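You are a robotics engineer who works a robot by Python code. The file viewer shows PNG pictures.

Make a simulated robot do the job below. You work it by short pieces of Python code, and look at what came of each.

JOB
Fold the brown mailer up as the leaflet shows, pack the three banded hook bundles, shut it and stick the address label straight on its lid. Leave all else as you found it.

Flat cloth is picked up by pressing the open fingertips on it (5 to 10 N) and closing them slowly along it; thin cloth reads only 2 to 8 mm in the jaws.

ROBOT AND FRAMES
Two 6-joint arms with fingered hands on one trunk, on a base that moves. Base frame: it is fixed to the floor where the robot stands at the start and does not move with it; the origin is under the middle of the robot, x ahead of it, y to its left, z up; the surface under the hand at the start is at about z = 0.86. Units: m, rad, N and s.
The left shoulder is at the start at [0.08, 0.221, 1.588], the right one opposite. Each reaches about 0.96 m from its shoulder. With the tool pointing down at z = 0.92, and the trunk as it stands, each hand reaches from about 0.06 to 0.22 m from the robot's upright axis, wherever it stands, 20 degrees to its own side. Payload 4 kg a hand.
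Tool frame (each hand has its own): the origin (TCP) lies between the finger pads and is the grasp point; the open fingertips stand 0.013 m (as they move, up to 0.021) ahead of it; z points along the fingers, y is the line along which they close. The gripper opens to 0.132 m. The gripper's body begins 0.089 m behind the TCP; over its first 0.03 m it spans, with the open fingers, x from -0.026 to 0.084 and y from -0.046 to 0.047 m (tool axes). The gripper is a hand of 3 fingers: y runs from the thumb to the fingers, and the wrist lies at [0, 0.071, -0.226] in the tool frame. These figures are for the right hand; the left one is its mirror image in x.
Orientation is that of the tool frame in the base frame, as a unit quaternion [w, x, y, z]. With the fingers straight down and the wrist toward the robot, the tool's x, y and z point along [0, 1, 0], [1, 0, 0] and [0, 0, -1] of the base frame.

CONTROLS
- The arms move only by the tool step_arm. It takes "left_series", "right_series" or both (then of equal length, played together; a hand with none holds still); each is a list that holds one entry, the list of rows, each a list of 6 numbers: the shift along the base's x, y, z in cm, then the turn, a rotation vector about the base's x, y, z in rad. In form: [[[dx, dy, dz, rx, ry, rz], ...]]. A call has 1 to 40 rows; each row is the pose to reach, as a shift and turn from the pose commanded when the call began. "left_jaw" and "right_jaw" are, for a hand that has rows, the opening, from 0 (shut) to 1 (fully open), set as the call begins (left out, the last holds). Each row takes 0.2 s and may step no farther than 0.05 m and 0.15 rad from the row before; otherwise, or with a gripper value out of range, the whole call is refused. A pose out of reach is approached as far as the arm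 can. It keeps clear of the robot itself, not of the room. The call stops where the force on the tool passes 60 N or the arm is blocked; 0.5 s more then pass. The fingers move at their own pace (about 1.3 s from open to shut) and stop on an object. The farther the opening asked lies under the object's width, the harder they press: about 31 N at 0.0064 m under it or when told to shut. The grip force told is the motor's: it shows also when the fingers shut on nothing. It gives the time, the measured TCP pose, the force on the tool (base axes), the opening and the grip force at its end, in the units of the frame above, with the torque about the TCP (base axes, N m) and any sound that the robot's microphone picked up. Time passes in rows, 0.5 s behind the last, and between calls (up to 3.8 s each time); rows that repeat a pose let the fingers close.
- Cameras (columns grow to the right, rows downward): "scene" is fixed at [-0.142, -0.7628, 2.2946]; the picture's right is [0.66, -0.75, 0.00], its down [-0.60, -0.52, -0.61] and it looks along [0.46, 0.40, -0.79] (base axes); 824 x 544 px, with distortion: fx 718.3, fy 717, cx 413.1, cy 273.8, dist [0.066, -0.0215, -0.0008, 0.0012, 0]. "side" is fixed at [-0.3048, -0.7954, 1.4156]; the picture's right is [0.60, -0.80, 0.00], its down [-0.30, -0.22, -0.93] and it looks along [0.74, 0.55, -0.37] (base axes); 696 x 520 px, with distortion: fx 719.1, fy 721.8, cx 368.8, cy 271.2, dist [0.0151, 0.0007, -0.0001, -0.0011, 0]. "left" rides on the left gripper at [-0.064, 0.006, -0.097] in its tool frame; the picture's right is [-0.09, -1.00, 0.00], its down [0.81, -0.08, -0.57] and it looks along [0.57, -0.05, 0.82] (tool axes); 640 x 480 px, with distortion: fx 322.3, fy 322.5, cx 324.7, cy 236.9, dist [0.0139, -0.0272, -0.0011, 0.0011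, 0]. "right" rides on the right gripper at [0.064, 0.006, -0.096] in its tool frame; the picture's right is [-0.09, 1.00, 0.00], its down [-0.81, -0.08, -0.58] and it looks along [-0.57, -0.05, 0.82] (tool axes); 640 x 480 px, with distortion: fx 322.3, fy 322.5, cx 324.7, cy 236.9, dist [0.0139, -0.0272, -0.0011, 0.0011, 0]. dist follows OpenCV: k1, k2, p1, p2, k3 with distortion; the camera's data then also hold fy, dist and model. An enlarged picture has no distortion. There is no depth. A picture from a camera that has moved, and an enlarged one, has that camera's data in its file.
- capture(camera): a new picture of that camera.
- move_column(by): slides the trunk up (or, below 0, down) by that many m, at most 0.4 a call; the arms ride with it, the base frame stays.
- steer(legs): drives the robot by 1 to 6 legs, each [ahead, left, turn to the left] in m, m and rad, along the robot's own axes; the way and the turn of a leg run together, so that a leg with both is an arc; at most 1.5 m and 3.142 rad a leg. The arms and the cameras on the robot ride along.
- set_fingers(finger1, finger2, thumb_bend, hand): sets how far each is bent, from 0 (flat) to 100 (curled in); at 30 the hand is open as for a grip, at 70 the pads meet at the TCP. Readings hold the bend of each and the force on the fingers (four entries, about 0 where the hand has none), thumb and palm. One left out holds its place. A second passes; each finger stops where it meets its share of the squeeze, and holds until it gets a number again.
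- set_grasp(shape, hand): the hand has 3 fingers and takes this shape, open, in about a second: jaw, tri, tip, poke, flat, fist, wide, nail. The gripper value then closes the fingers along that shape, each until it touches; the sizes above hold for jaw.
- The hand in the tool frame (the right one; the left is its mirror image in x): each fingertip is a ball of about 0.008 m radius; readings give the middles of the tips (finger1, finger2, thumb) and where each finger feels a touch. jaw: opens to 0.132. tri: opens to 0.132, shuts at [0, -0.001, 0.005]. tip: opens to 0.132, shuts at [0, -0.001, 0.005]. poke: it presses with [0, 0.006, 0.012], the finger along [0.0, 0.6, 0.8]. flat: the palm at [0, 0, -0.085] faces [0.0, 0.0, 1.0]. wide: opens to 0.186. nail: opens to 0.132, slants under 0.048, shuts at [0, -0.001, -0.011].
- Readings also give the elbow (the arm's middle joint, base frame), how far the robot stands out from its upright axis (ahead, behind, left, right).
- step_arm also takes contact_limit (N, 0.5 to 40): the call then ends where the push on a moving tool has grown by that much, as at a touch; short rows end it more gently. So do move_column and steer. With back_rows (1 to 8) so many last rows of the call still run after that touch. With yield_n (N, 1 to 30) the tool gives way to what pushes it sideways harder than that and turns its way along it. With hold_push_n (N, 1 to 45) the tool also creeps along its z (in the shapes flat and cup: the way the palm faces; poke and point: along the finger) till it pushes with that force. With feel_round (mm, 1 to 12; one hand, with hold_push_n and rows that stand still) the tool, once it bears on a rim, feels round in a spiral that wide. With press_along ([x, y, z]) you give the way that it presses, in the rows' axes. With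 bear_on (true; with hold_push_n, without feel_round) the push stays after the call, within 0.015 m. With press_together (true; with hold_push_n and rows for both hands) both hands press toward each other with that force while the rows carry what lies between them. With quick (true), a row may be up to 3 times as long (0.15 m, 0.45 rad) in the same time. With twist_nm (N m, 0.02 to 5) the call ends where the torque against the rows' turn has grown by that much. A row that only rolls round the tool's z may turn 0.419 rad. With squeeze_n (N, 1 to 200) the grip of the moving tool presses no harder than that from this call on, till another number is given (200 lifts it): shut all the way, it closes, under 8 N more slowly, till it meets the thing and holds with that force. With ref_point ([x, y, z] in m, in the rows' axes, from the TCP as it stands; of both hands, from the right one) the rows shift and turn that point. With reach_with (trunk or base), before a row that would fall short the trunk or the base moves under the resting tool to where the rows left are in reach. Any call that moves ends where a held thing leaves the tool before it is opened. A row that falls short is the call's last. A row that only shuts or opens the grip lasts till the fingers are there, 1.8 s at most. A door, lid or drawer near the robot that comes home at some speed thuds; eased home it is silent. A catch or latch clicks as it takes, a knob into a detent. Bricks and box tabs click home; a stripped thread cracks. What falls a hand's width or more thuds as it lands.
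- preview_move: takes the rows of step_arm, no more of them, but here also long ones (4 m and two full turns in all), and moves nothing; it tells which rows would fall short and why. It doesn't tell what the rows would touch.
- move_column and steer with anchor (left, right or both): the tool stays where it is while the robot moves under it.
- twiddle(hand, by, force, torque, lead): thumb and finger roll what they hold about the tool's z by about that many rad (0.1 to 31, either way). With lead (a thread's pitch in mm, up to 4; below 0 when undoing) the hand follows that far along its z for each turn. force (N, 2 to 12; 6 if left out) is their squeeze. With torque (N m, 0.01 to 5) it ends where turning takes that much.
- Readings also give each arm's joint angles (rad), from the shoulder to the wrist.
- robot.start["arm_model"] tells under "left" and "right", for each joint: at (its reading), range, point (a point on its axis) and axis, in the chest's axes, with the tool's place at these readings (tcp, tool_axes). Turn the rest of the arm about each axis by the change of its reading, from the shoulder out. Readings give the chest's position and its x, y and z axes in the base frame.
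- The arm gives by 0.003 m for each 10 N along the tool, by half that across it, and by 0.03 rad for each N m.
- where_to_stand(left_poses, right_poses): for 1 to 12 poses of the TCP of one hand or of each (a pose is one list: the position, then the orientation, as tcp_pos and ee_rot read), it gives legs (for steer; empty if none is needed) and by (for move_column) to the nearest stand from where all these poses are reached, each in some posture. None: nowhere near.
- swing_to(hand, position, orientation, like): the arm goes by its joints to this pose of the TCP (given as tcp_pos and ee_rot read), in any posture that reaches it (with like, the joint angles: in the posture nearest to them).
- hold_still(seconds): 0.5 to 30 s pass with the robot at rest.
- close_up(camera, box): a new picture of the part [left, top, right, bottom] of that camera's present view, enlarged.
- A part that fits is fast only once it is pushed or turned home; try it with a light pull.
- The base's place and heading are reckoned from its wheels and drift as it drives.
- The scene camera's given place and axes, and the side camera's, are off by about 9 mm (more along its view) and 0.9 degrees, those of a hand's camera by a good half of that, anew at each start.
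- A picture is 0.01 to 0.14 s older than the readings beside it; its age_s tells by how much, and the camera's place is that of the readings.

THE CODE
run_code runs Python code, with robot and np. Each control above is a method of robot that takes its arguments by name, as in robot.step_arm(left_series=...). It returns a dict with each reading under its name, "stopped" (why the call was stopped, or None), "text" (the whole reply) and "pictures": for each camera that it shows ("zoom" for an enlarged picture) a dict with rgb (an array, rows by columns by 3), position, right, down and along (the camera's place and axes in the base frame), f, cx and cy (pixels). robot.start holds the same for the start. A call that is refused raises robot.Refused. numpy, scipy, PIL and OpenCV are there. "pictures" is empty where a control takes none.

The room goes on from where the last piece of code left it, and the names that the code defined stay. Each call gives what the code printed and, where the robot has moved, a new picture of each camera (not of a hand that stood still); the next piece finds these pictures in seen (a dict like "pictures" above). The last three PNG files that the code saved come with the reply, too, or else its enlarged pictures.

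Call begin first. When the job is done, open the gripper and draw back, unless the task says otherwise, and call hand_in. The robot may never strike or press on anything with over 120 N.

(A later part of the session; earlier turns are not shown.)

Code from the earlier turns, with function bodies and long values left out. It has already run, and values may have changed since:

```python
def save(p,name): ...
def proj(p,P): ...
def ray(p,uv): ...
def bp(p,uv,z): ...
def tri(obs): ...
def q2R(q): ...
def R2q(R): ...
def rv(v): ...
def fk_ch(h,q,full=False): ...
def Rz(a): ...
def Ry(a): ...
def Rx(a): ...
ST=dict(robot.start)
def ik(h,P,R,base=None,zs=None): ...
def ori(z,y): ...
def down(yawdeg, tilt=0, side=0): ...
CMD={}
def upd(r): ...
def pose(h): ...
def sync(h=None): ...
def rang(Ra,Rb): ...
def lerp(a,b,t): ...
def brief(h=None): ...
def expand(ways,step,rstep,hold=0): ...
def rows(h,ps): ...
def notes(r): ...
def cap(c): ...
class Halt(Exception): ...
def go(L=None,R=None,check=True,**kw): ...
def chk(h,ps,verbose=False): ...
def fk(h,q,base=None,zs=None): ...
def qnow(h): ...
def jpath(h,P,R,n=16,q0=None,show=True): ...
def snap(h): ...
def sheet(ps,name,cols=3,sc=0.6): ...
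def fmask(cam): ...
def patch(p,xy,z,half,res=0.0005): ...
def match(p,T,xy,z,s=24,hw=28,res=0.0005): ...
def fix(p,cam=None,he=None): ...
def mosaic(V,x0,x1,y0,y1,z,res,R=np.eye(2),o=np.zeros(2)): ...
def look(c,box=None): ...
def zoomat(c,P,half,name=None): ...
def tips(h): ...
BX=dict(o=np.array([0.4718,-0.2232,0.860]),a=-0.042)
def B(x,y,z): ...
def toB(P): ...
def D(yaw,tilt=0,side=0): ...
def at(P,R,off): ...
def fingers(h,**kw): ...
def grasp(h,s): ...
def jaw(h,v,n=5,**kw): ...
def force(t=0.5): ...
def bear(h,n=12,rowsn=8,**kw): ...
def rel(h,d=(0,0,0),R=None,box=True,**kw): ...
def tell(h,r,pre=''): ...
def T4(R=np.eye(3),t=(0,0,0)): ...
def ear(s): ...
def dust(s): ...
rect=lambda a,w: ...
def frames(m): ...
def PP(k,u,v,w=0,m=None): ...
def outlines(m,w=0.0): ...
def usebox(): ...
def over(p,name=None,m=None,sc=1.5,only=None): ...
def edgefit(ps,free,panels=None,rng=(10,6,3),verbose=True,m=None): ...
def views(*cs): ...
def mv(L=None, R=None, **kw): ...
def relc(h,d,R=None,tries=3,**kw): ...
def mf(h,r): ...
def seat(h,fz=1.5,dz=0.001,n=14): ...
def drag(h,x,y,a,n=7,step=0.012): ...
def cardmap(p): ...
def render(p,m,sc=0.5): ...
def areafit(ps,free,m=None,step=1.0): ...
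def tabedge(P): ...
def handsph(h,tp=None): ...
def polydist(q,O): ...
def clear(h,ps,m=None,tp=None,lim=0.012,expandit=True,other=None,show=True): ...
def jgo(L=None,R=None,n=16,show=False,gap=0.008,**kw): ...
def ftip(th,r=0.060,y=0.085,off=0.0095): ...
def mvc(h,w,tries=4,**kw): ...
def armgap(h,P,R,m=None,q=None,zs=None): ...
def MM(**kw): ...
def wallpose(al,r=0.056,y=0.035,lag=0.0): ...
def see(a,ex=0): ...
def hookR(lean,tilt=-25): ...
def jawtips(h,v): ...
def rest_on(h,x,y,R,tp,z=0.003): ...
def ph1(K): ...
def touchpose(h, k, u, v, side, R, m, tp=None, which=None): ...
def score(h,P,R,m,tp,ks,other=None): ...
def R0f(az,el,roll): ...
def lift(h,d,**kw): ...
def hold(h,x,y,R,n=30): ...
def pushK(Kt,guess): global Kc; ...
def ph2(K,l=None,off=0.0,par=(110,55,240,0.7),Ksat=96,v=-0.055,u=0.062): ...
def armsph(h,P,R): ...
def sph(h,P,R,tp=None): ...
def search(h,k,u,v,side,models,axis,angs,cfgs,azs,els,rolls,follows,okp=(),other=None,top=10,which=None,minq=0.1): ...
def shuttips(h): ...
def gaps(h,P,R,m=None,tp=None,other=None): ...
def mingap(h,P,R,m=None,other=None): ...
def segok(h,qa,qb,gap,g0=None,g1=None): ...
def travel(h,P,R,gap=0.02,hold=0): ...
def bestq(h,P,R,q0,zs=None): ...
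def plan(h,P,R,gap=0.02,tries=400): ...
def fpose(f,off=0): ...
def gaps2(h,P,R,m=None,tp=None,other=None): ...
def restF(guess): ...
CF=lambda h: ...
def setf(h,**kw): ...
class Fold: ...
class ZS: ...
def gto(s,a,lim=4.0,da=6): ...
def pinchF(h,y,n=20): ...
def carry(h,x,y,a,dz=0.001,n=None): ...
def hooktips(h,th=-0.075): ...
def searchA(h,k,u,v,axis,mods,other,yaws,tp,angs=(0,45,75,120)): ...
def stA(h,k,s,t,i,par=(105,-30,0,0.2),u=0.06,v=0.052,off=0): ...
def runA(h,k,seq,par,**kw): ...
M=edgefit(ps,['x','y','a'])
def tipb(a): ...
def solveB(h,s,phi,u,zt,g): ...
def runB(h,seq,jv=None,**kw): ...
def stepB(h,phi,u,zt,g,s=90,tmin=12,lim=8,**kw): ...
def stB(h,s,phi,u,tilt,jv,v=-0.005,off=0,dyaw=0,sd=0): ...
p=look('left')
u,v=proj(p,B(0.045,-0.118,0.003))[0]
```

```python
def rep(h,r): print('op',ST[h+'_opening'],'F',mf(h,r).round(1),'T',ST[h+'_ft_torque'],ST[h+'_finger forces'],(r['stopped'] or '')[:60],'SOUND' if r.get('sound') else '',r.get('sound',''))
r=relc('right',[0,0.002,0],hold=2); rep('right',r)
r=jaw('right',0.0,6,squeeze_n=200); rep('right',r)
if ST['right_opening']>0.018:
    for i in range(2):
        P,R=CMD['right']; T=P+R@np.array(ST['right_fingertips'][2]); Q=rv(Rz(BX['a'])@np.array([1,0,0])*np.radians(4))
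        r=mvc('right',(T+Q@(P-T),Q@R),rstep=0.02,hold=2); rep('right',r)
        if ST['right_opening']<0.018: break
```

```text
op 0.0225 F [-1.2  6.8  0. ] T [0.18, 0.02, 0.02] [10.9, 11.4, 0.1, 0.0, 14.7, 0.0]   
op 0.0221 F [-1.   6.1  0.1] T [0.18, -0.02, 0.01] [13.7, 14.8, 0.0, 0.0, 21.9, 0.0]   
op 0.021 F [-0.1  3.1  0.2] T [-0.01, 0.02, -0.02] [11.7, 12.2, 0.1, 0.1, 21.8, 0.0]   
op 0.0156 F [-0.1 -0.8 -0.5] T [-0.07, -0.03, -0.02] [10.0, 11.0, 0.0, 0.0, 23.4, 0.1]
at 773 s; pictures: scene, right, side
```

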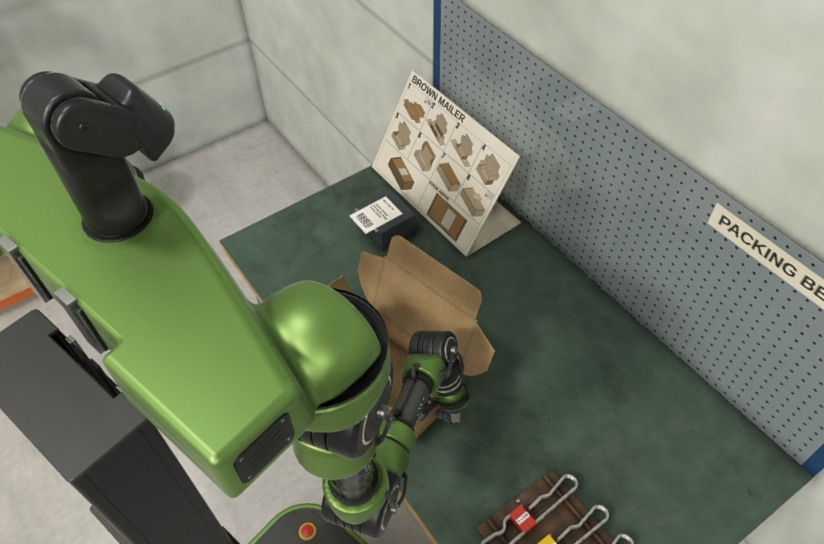

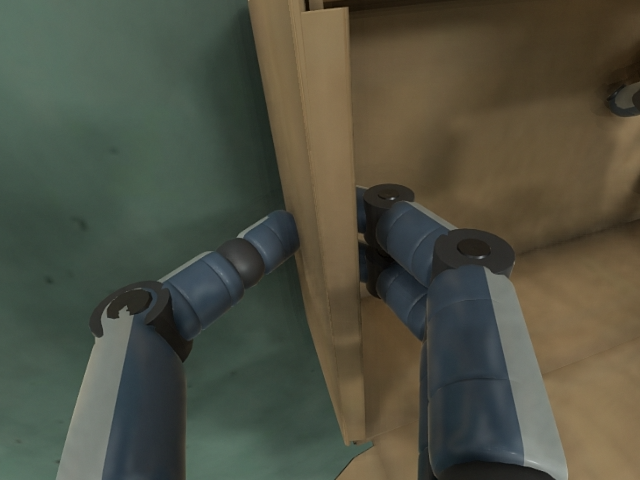

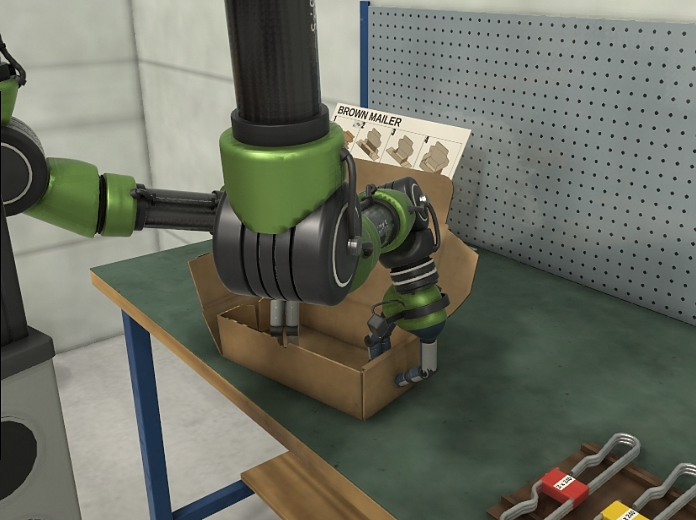

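```python
def rollB(h,deg,out=0.0):
    sg=1 if h=='right' else -1
    P,R=CMD[h]; T=P+R@np.array(ST[h+'_fingertips'][2]); Q=rv(Rz(BX['a'])@np.array([sg,0,0])*np.radians(deg))
    r=mvc(h,(T+Q@(P-T)+Rz(BX['a'])@np.array([0,-sg*out,0]),Q@R),rstep=0.02,hold=3); rep(h,r); 
    if 'click' in r['text'] or 'sound' in r['text']: print([l for l in r['text'].split('\n') if 'click' in l or 'sound' in l])
    return r
r=jaw('right',0.0,5); rep('right',r)
for i in range(2):
    if ST['right_opening']<0.0105: break
    r=rollB('right',3,0.0015)
p=look('left'); u,v=proj(p,B(0.045,-0.128,0.003))[0]
save(look('left',[u-54,v-40,u+54,v+40]),'a.png')
zoomat('side',B(-0.075,-0.138,0.072),0.02,'b.png');
```

```text
op 0.0156 F [ 0.3 -2.8 -1.6] T [-0.09, 0.02, 0.05] [9.8, 10.8, 0.0, 0.1, 23.3, 0.0]   
op 0.0152 F [ 1.  -2.1 -3. ] T [-0.11, 0.02, 0.03] [10.2, 11.4, 0.1, 0.0, 23.1, 0.0]   
op 0.0147 F [ 0.5  1.4 -3.4] T [-0.14, 0.04, 0.02] [11.9, 12.3, 0.1, 0.0, 22.6, 0.1]
at 778 s; pictures: scene, right, side, a.png, b.png
```

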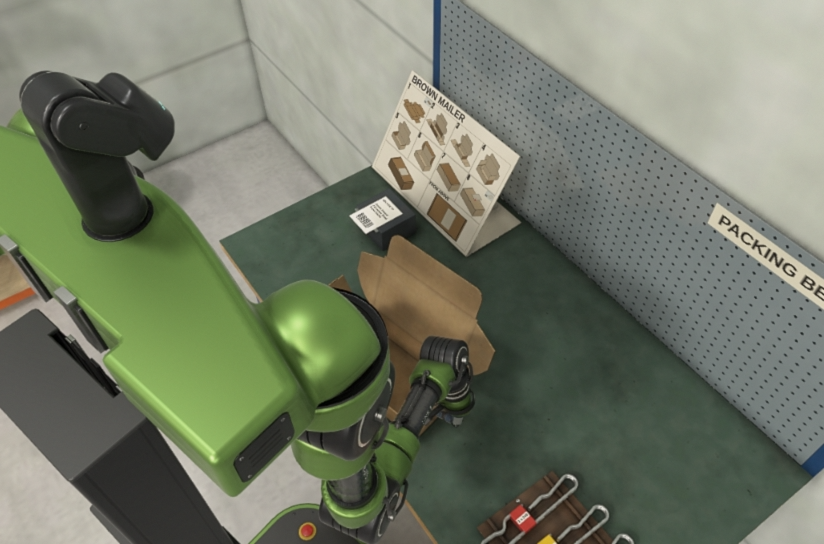

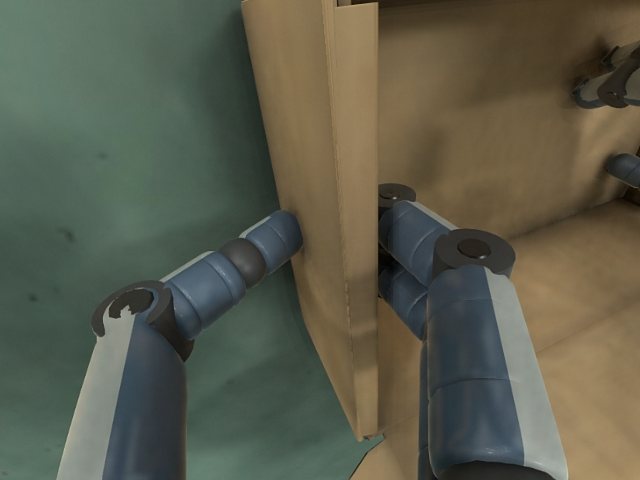

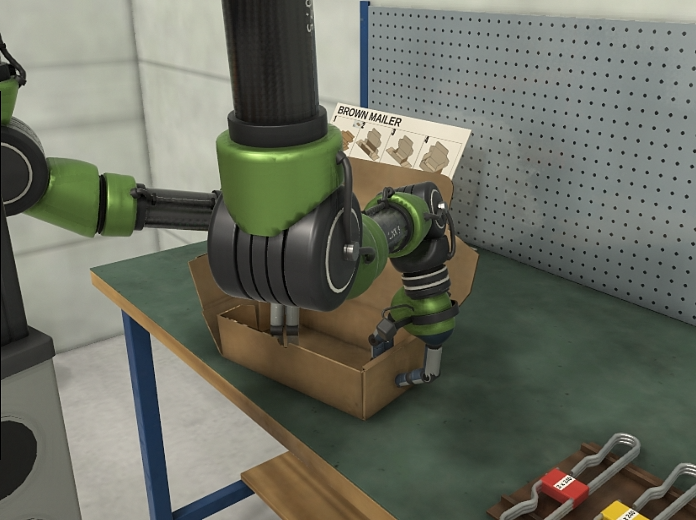

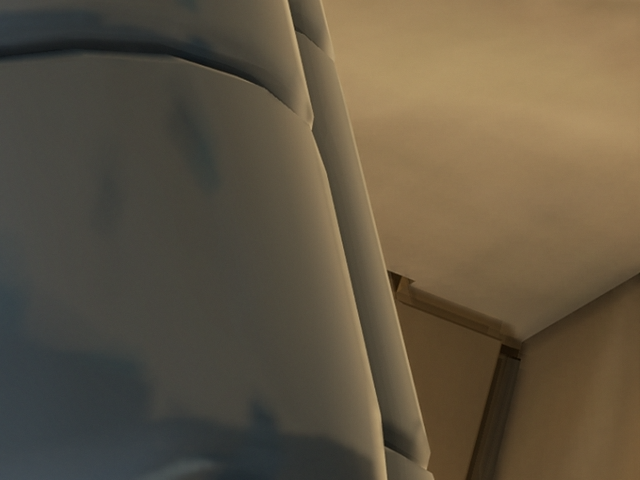

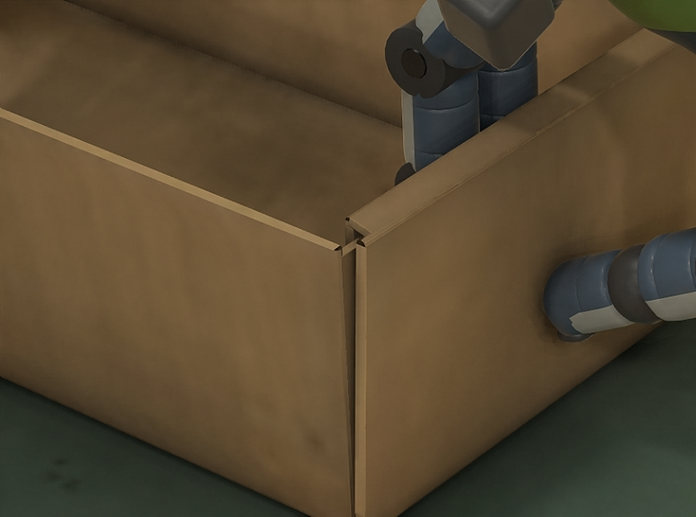

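```python
for i in range(4):
    r=rollB('right',-4,-0.0005)
p=look('left'); u,v=proj(p,B(0.045,-0.128,0.003))[0]
save(look('left',[u-54,v-40,u+54,v+40]),'a.png')
zoomat('side',B(-0.075,-0.138,0.072),0.02,'b.png'); print(gaps('right',*pose('right'))['hand'])
```

```text
op 0.0135 F [ 0.7  0.4 -1.9] T [-0.09, 0.01, -0.01] [11.4, 11.6, 0.0, 0.0, 22.4, 0.0]   
op 0.0129 F [ 1.1 -0.4 -1. ] T [-0.06, -0.02, 0.0] [11.3, 10.8, 0.0, 0.1, 22.3, 0.1]   
op 0.011 F [ 0.9 -1.  -1.3] T [-0.05, -0.02, 0.02] [11.1, 11.3, 0.0, 0.0, 23.9, 0.1]   
op 0.0106 F [ 1.2 -3.1 -0.3] T [0.03, 0.0, -0.01] [10.7, 11.2, 0.0, 0.0, 24.9, 0.0]   
(np.float64(0.016232941000195535), np.str_('wrist'))
at 784 s; pictures: scene, right, side, a.png, b.png
```

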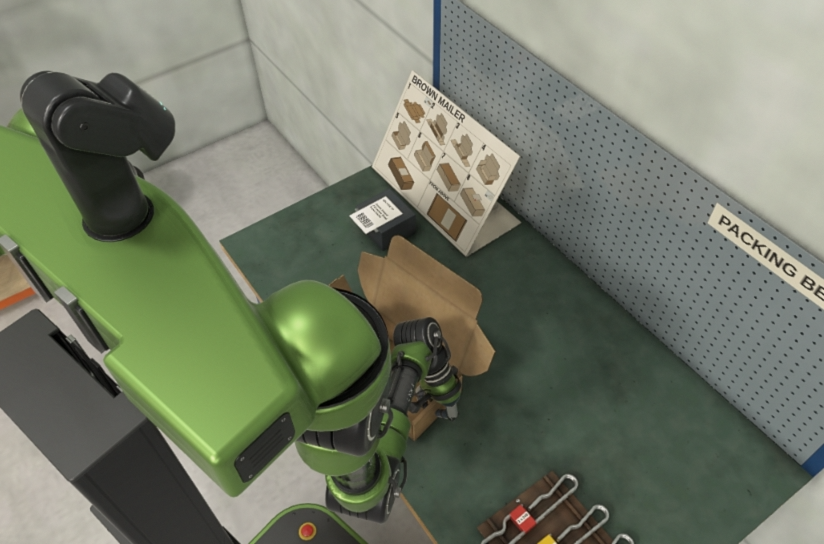

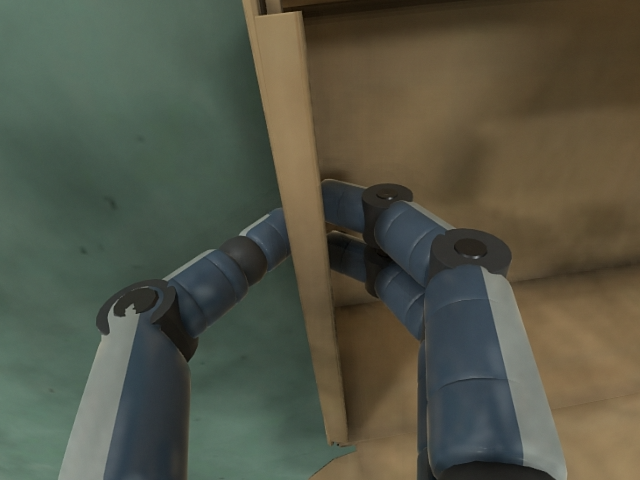

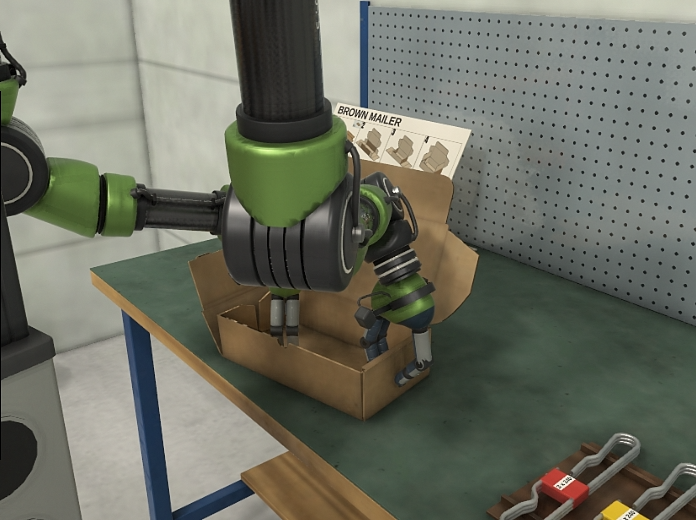

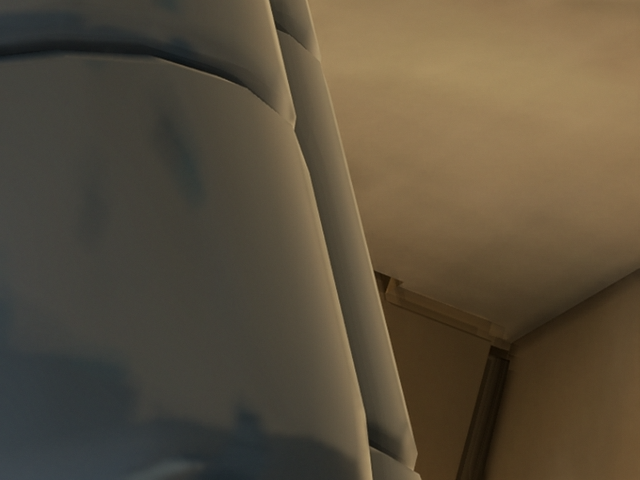

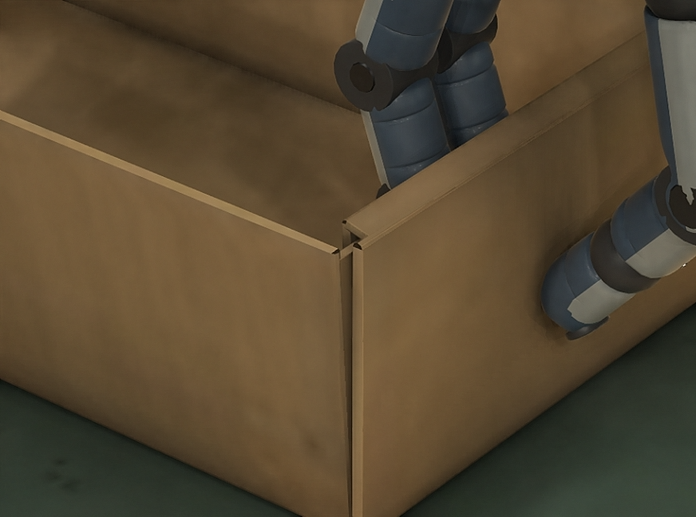

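```python
print(tips('right'))
for i in range(3):
    r=relc('right',[0,0,-0.002],step=0.001,hold=2); rep('right',r)
    if 'click' in r['text']: print('CLICK')
p=look('left'); u,v=proj(p,B(0.045,-0.128,0.003))[0]
save(look('left',[u-54,v-40,u+54,v+40]),'a.png')
zoomat('side',B(-0.075,-0.138,0.072),0.02,'b.png'); print(r['text'])
```

```text
[[ 0.4044 -0.2955  0.8972]
 [ 0.4282 -0.2963  0.8964]
 [ 0.4161 -0.315   0.8947]]
op 0.0107 F [ 0.9 -4.  -0.1] T [-0.03, -0.01, 0.01] [11.1, 11.0, 0.0, 0.1, 26.2, 0.0]   
op 0.0113 F [ 1.4 -3.6  1.5] T [-0.02, 0.0, 0.04] [12.3, 11.9, 0.0, 0.0, 28.1, 0.0]   
op 0.0115 F [ 0.9 -3.9  5.8] T [-0.03, 0.01, 0.03] [12.7, 12.1, 0.0, 0.0, 28.9, 0.1]   
time: 787.6
left_tcp_pos: [0.4299, -0.0928, 0.8775]
left_ee_rot: [0.002, 0.897, -0.441, -0.003]
left_force: [-2.6, 4.3, 28.9]
left_mean force: [-2.29, 2.73, 26.37]
left_still pressing with: 28
left_ft_torque: [-0.41, 0.45, -0.14]
left_opening: 0.0659
left_grip_force: 0.1
left_shape: jaw
left_bend: [50.0, 50.0, 50.0]
left_finger forces: [8.3, 13.6, 0.0, 0.0, 6.0, 0.0]
left_fingertips: [[-0.0123, 0.0416, 0.0055], [0.0127, 0.0404, 0.0045], [0.0004, -0.0421, 0.0049]]
left_touch: [[-0.0099, 0.0424, 0.0137], [0.0128, 0.0426, 0.0139], [0.0025, -0.0461, 0.0144]]
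left_joint angles: [-0.489, -0.077, 0.0, 1.438, -0.695, -1.143, -1.772]
left_elbow: [0.088, 0.0171, 1.2069]
right_tcp_pos: [0.4176, -0.3037, 0.8974]
right_ee_rot: [0.0, 0.015, 0.999, 0.048]
right_force: [0.6, -3.7, 5.7]
right_mean force: [0.76, -3.96, 5.78]
right_ft_torque: [-0.03, 0.01, 0.03]
right_opening: 0.0115
right_grip_force: 31.5
right_shape: jaw
right_bend: [70.0, 70.0, 67.0]
right_finger forces: [12.7, 12.1, 0.0, 0.0, 28.9, 0.1]
right_fingertips: [[0.0125, 0.0088, 0.002], [-0.0114, 0.0088, 0.0031], [0.0, -0.012, 0.002]]
right_touch: [[0.01, 0.0039, 0.002], [-0.012, 0.0042, 0.0016], [0.0003, -0.0045, 0.0032]]
right_joint angles: [-0.452, 0.019, 0.0, 1.41, -0.531, -1.717, -1.091]
right_elbow: [0.1184, -0.4011, 1.216]
right joints allow a turn about the tool's z of: [0.873, -1.745]
trunk travel left (down, up): [-0.84, 0.0]
robot x, y, heading: [0.0028, -0.1993, -0.005]
stands out: [0.496, 0.29, 0.317, 0.317]
chest position: [-0.0013, -0.2002, 1.5873]
chest axes: [[1.0, -0.0002, 0.0008], [0.0002, 1.0, 0.0004], [-0.0008, -0.0004, 1.0]]
at 788 s; pictures: scene, side, a.png, b.png
```

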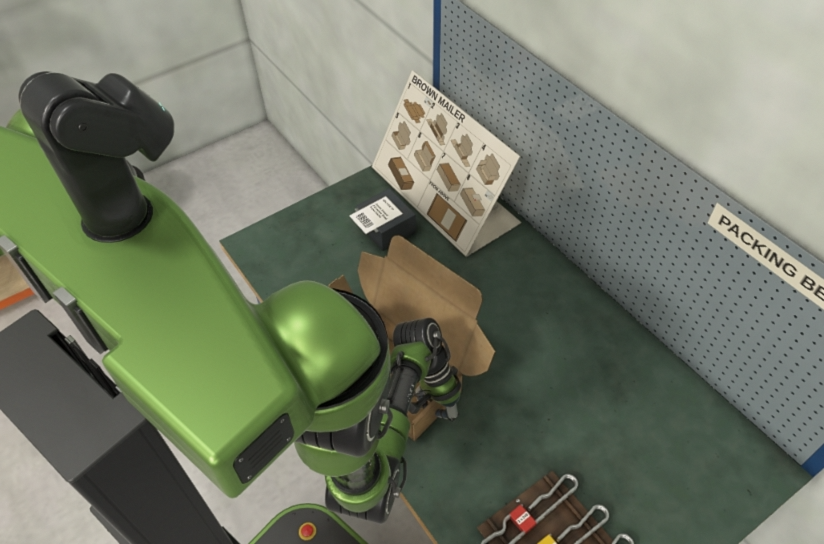

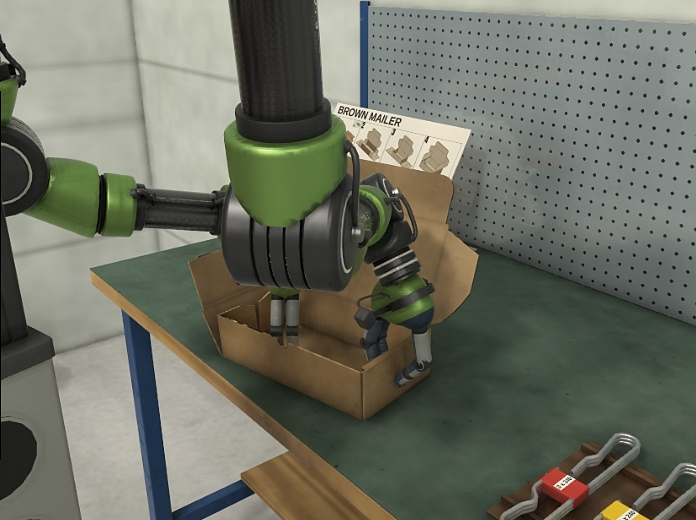

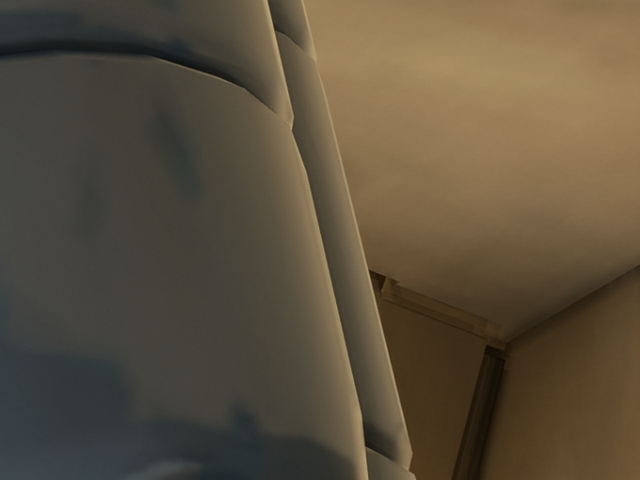

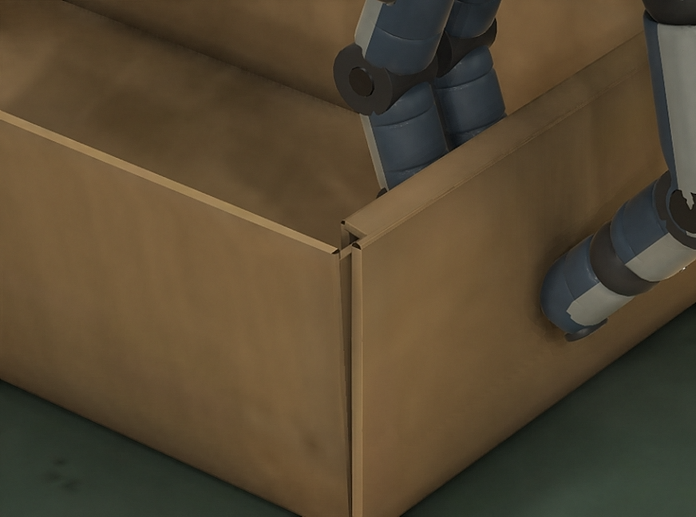

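```python
print([k for k in ST if 'right' not in k and 'left' not in k])
r=relc('right',[0,-0.002,0.004],step=0.002,hold=1); rep('right',r)
r=jaw('right',0.115,6); rep('right',r); print(notes(r)[-200:])
p=look('left'); u,v=proj(p,B(0.045,-0.128,0.003))[0]
save(look('left',[u-54,v-40,u+54,v+40]),'a.png')
zoomat('side',B(-0.075,-0.138,0.072),0.02,'b.png');
```

```text
['stopped', 'text', 'time', 'robot x, y, heading', 'stands out', 'chest position', 'chest axes', 'pictures', 'arm_model']
op 0.0115 F [ 1.8 -0.9  0.2] T [0.04, -0.01, -0.03] [13.3, 12.7, 0.1, 0.1, 26.5, 0.0]   
op 0.0145 F [ 0.4  0.7 -0.1] T [0.0, 0.01, 0.0] [1.8, 1.6, 0.0, 0.0, 1.8, 0.0]   
45, 0.65, -0.1] | right_touch: [[0.0111, 0.0049, 0.0027], [-0.0123, 0.0061, 0.002], [-0.0002, -0.0055, 0.0031]] | right joints allow a turn about the tool's z of: [0.698, -1.745] | heard: click, click
at 791 s; pictures: scene, side, a.png, b.png
```

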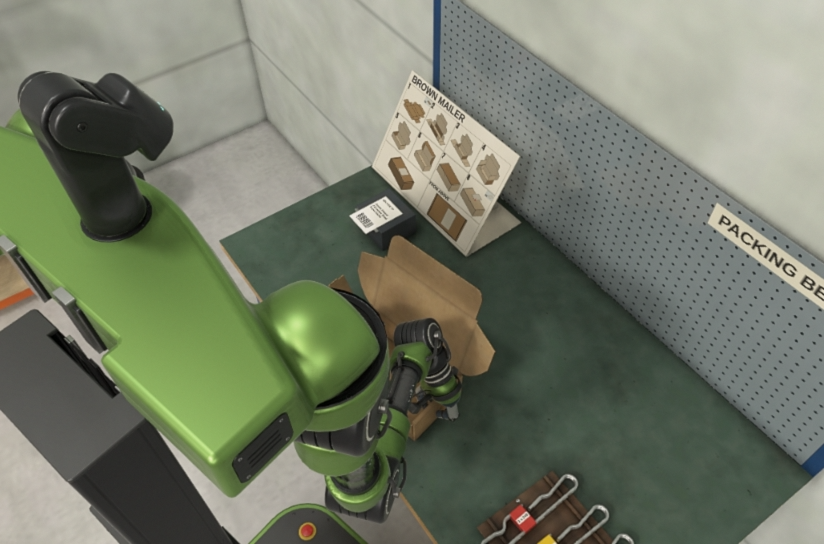

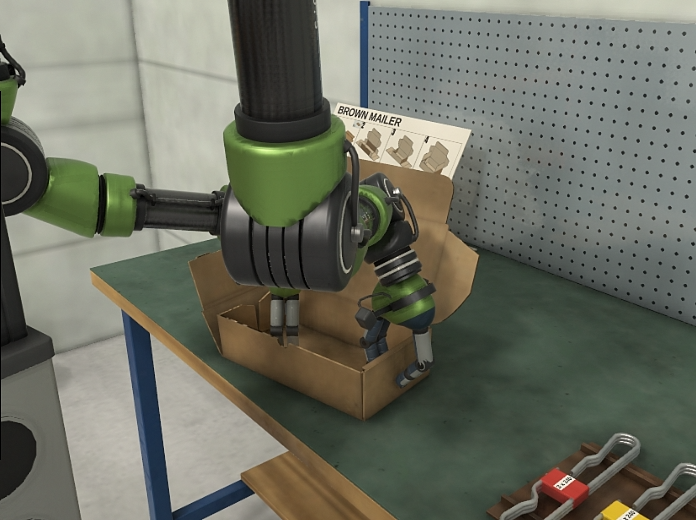

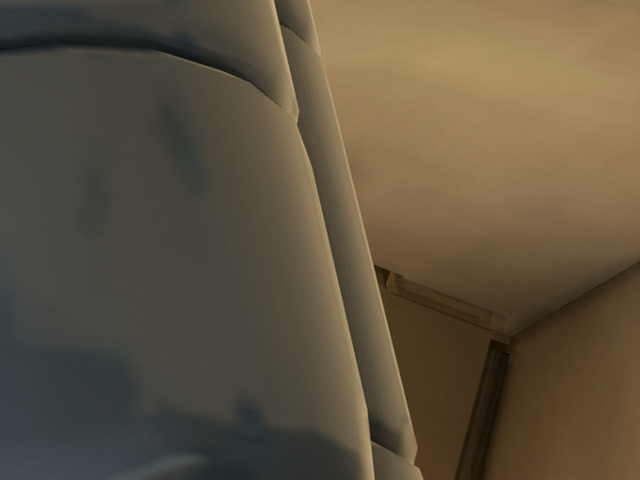

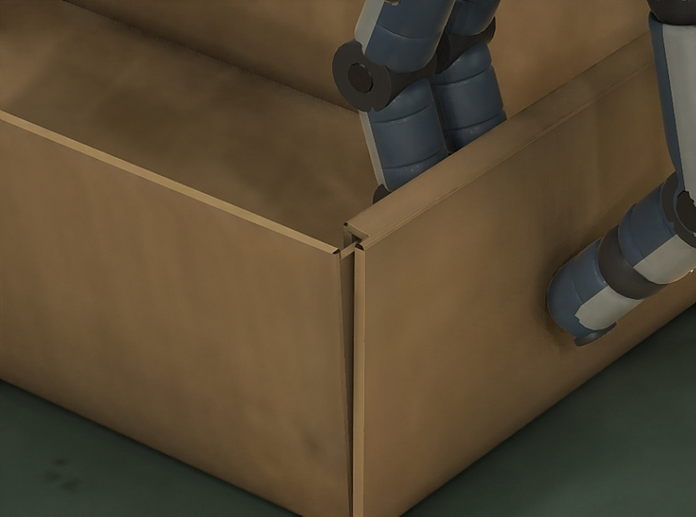

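```python
def rep(h,r): print('op',ST[h+'_opening'],'F',mf(h,r).round(1),'T',ST[h+'_ft_torque'],ST[h+'_finger forces'],(r['stopped'] or '')[:60],'HEARD '+str(r['heard']) if r.get('heard') else '')
_upd0=globals().get('_upd0',upd)
def upd(r):
    if r.get('heard'): print('   *** heard:',r['heard'],'at',r.get('time'))
    return _upd0(r)
for v in (0.15,0.2):
    r=jaw('right',v,5); rep('right',r)
p=look('left'); u,v=proj(p,B(0.045,-0.128,0.003))[0]
save(look('left',[u-54,v-40,u+54,v+40]),'a.png')
zoomat('side',B(-0.075,-0.138,0.072),0.02,'b.png');
```

```text
op 0.0193 F [-0.1  0.9  0.7] T [-0.02, 0.02, -0.01] [0.1, 0.2, 0.1, 0.0, 0.1, 0.0]  
   *** heard: click, click at 794.0
op 0.0259 F [-0.3  0.1  0. ] T [-0.02, -0.01, 0.02] [0.0, 0.0, 0.1, 0.1, 0.1, 0.1]  HEARD click, click
at 794 s; pictures: scene, right, side, a.png, b.png
```

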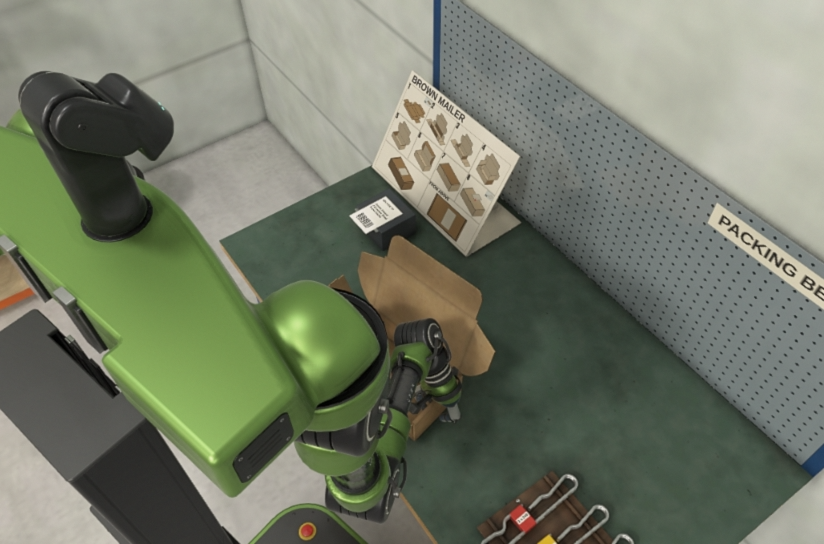

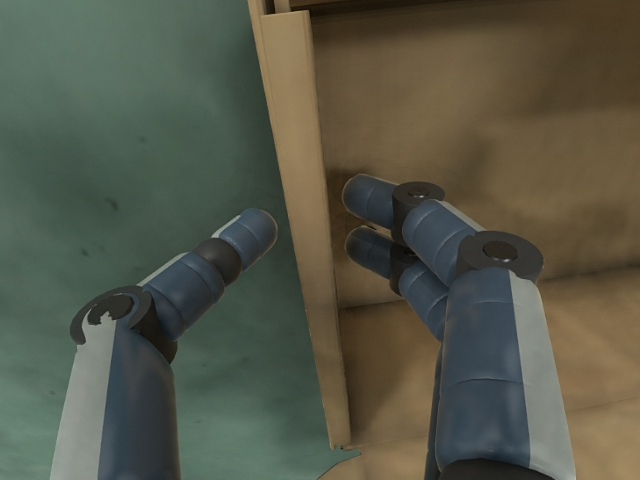

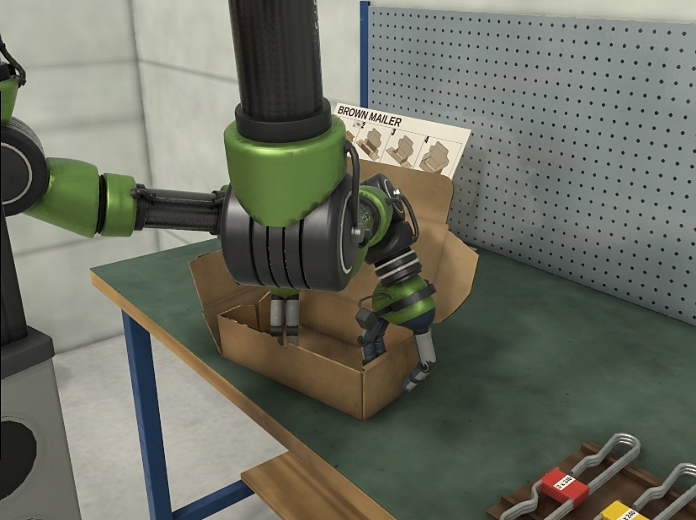

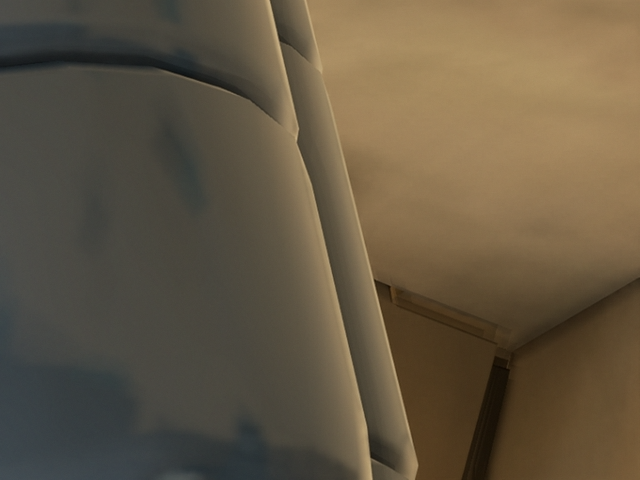

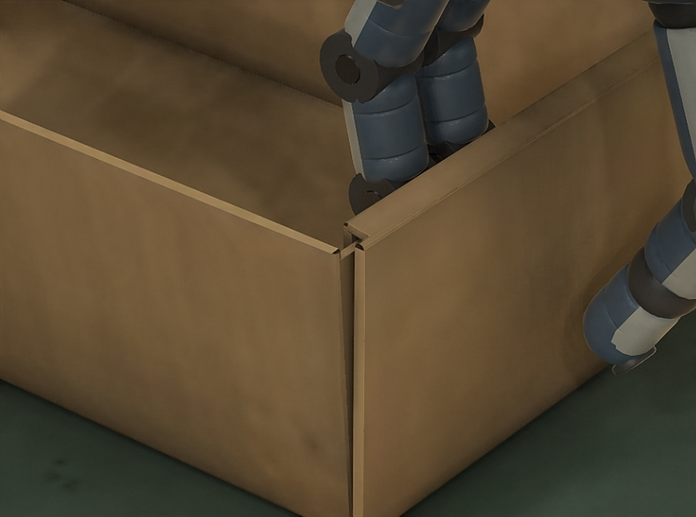

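```python
jaw('right',0.3,4)
M.update(sR=88.5,tR=75,iR=104,eFR=90,eKR=90)
r=relc('right',[0,-0.003,0.065],step=0.015)
tp=np.array(ST['right_fingertips']); R=D(90,8)
top=PP('tR',0.006,0); print(top, toB(top))
P,_=at(top+Rz(BX['a'])@[0,0,0.0095],R,tp[:2].mean(0))
clear('right',[(P+[0,0,0.012],R),(P,R)])
go(R=[(P+[0,0,0.012],R)],step=0.015,quiet=True,hold=1)
ps=views('right','side'); over(ps[0],'a.png'); zoomat('side',top,0.06,'b.png');
```

```text
[ 0.4217 -0.3046  0.9402] [ 0.     -0.1377  0.0802]
right gaps: sR 4mm(f2_d@5/6), tR -1mm(f2_d@5/6), iR 1mm(f2_d@5/6)
at 798 s; pictures: scene, right, side, a.png, b.png
```

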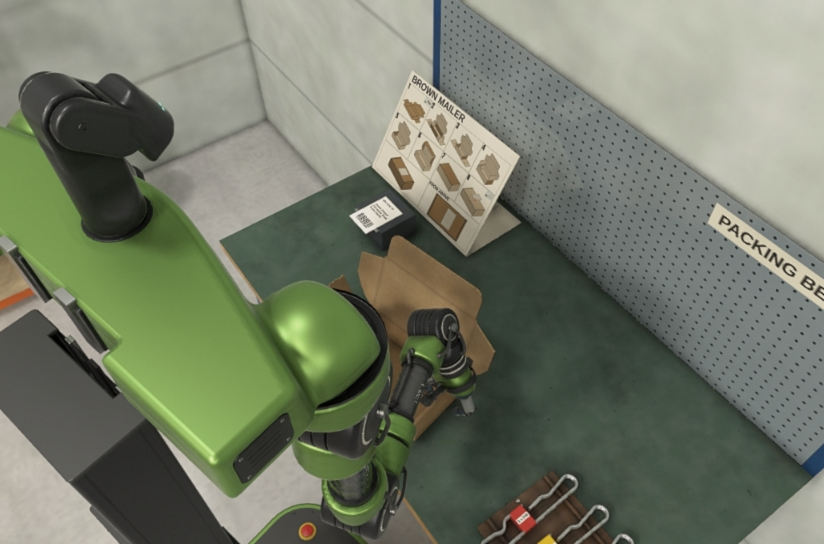

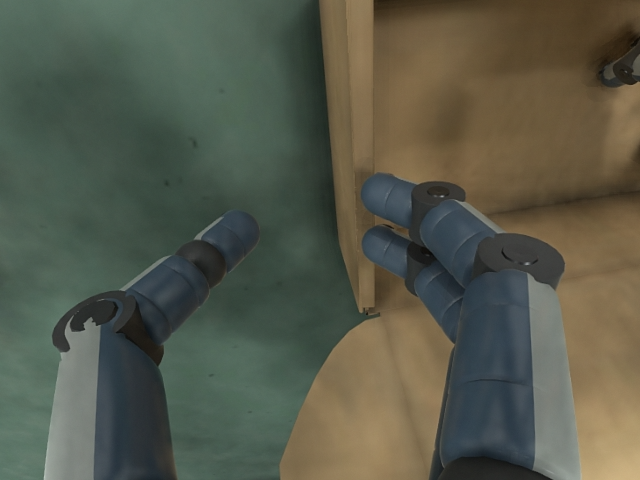

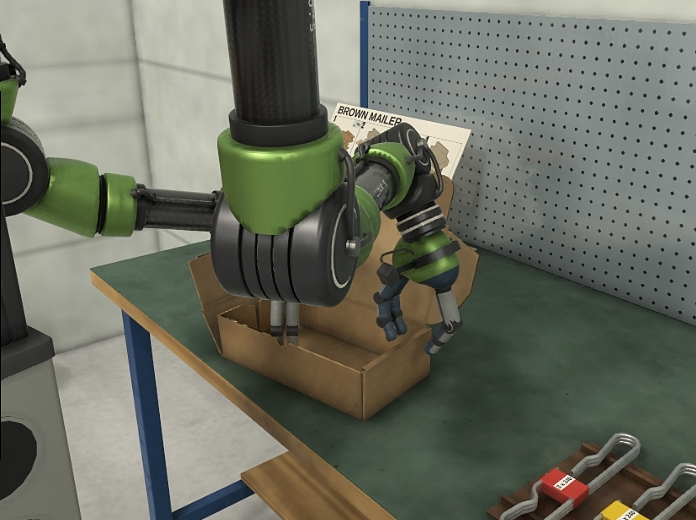

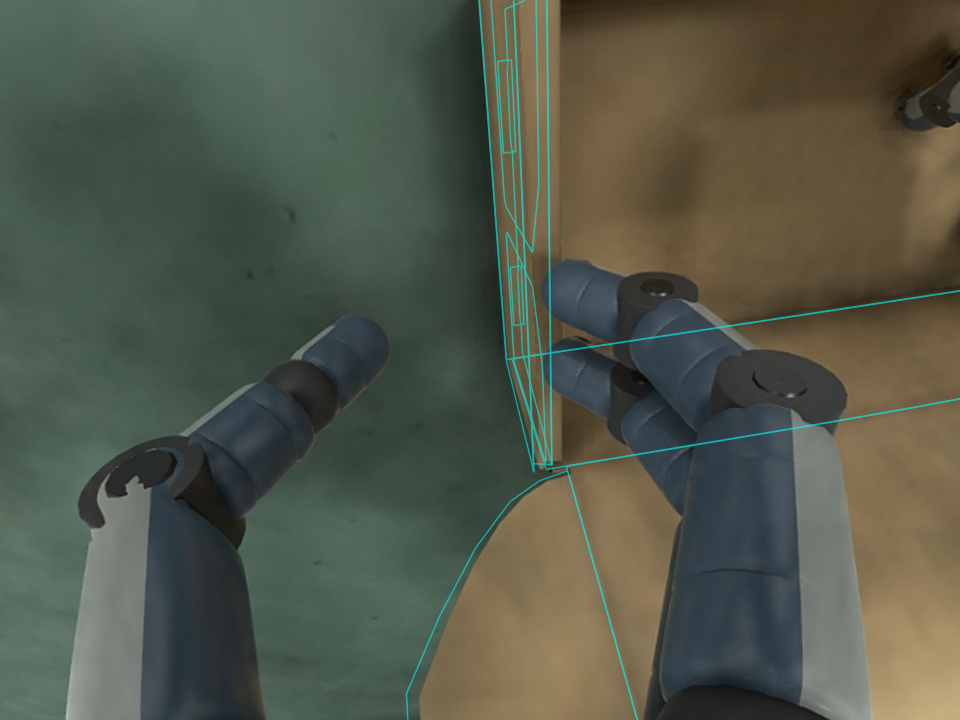

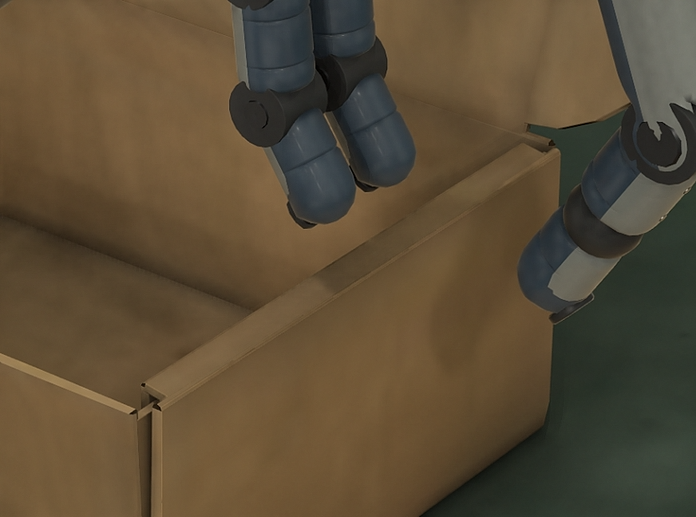

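```python
r=go(R=[(P+[0,0.001,-0.006],R)],step=0.004,contact_limit=5,quiet=True); rep('right',r); print(tips('right'))
r=upd(robot.step_arm(right_series=[[[0]*6]*8],hold_push_n=22,bear_on=True,press_along=[0,0,-1])); sync('right'); rep('right',r); print(tips('right'),ST['right_touch'])
p=look('left'); u,v=proj(p,B(0.045,-0.128,0.003))[0]
save(look('left',[u-54,v-40,u+54,v+40]),'a.png')
zoomat('side',top,0.06,'b.png');
```

```text
op 0.0399 F [ 0.2 -0.7 -0.1] T [0.05, -0.01, 0.0] [0.0, 1.4, 0.1, 0.1, 0.0, 0.1] stopped in row 5 (right hand): the force on the tool changed 
[[ 0.4084 -0.3035  0.9492]
 [ 0.4328 -0.3041  0.9481]
 [ 0.4177 -0.36    0.9418]]
op 0.0391 F [-3.3 -0.1 17. ] T [0.66, 0.03, 0.1] [12.1, 11.1, 0.1, 0.0, 0.0, 0.1]  
[[ 0.4096 -0.3018  0.9479]
 [ 0.4336 -0.3029  0.9468]
 [ 0.4192 -0.3582  0.9395]] [[0.0122, 0.0278, 0.0145], [-0.0109, 0.0272, 0.0138], None]
at 802 s; pictures: scene, right, side, a.png, b.png
```

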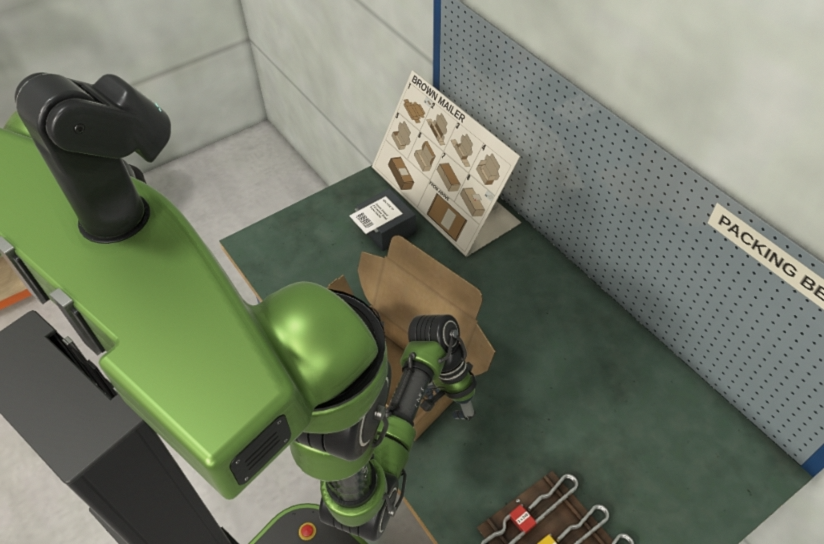

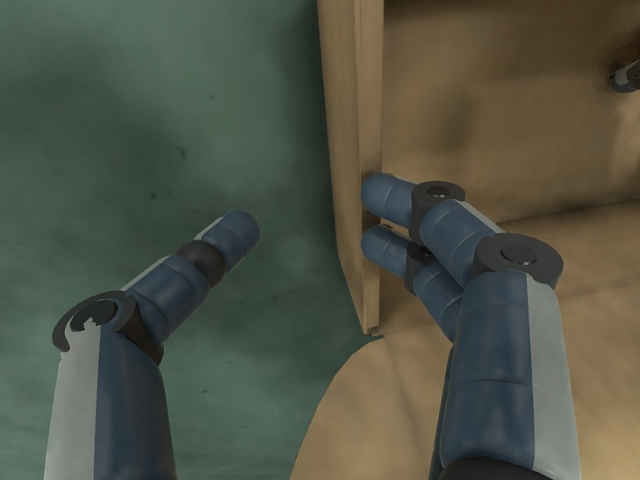

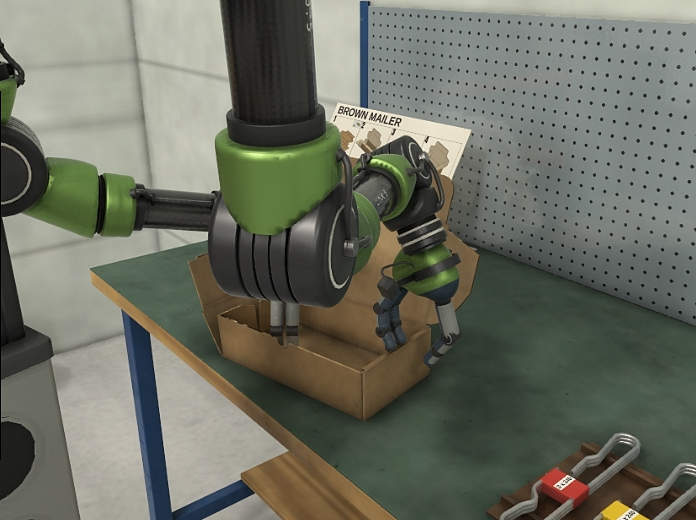

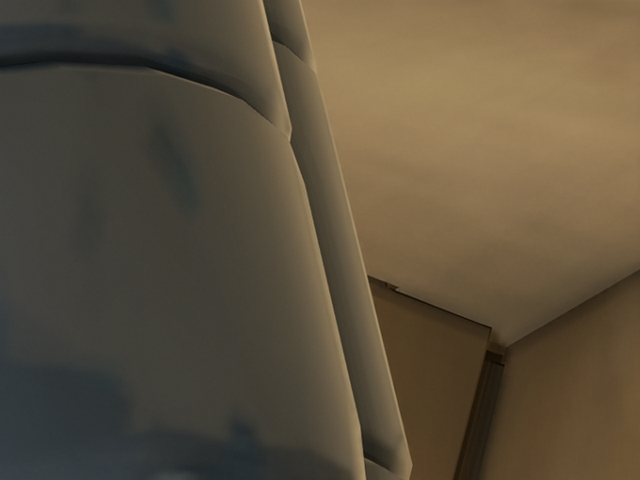

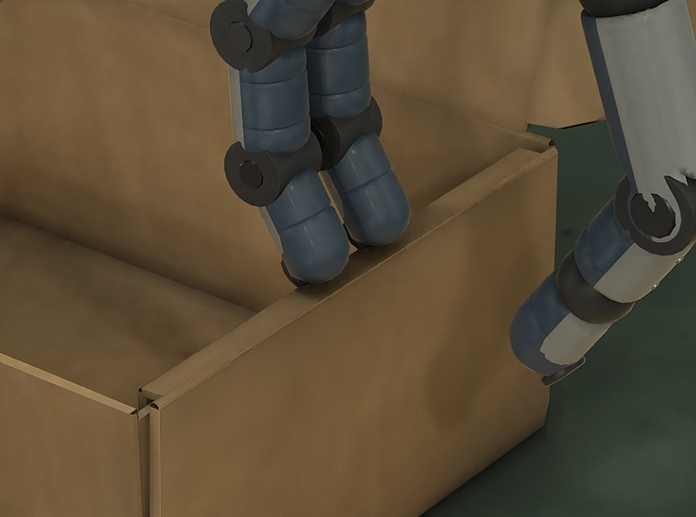

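```python
force(1.0)
r=lift('right',[0,0,0.03],step=0.004); rep('right',r)
p=look('left'); u,v=proj(p,B(0.045,-0.128,0.003))[0]
save(look('left',[u-54,v-40,u+54,v+40]),'a.png')
zoomat('side',top,0.06,'b.png');
```

```text
op 0.0397 F [-0.5 -0.1  0.5] T [0.0, 0.01, 0.0] [0.0, 0.1, 0.0, 0.0, 0.0, 0.0]
at 806 s; pictures: scene, right, side, a.png, b.png
```

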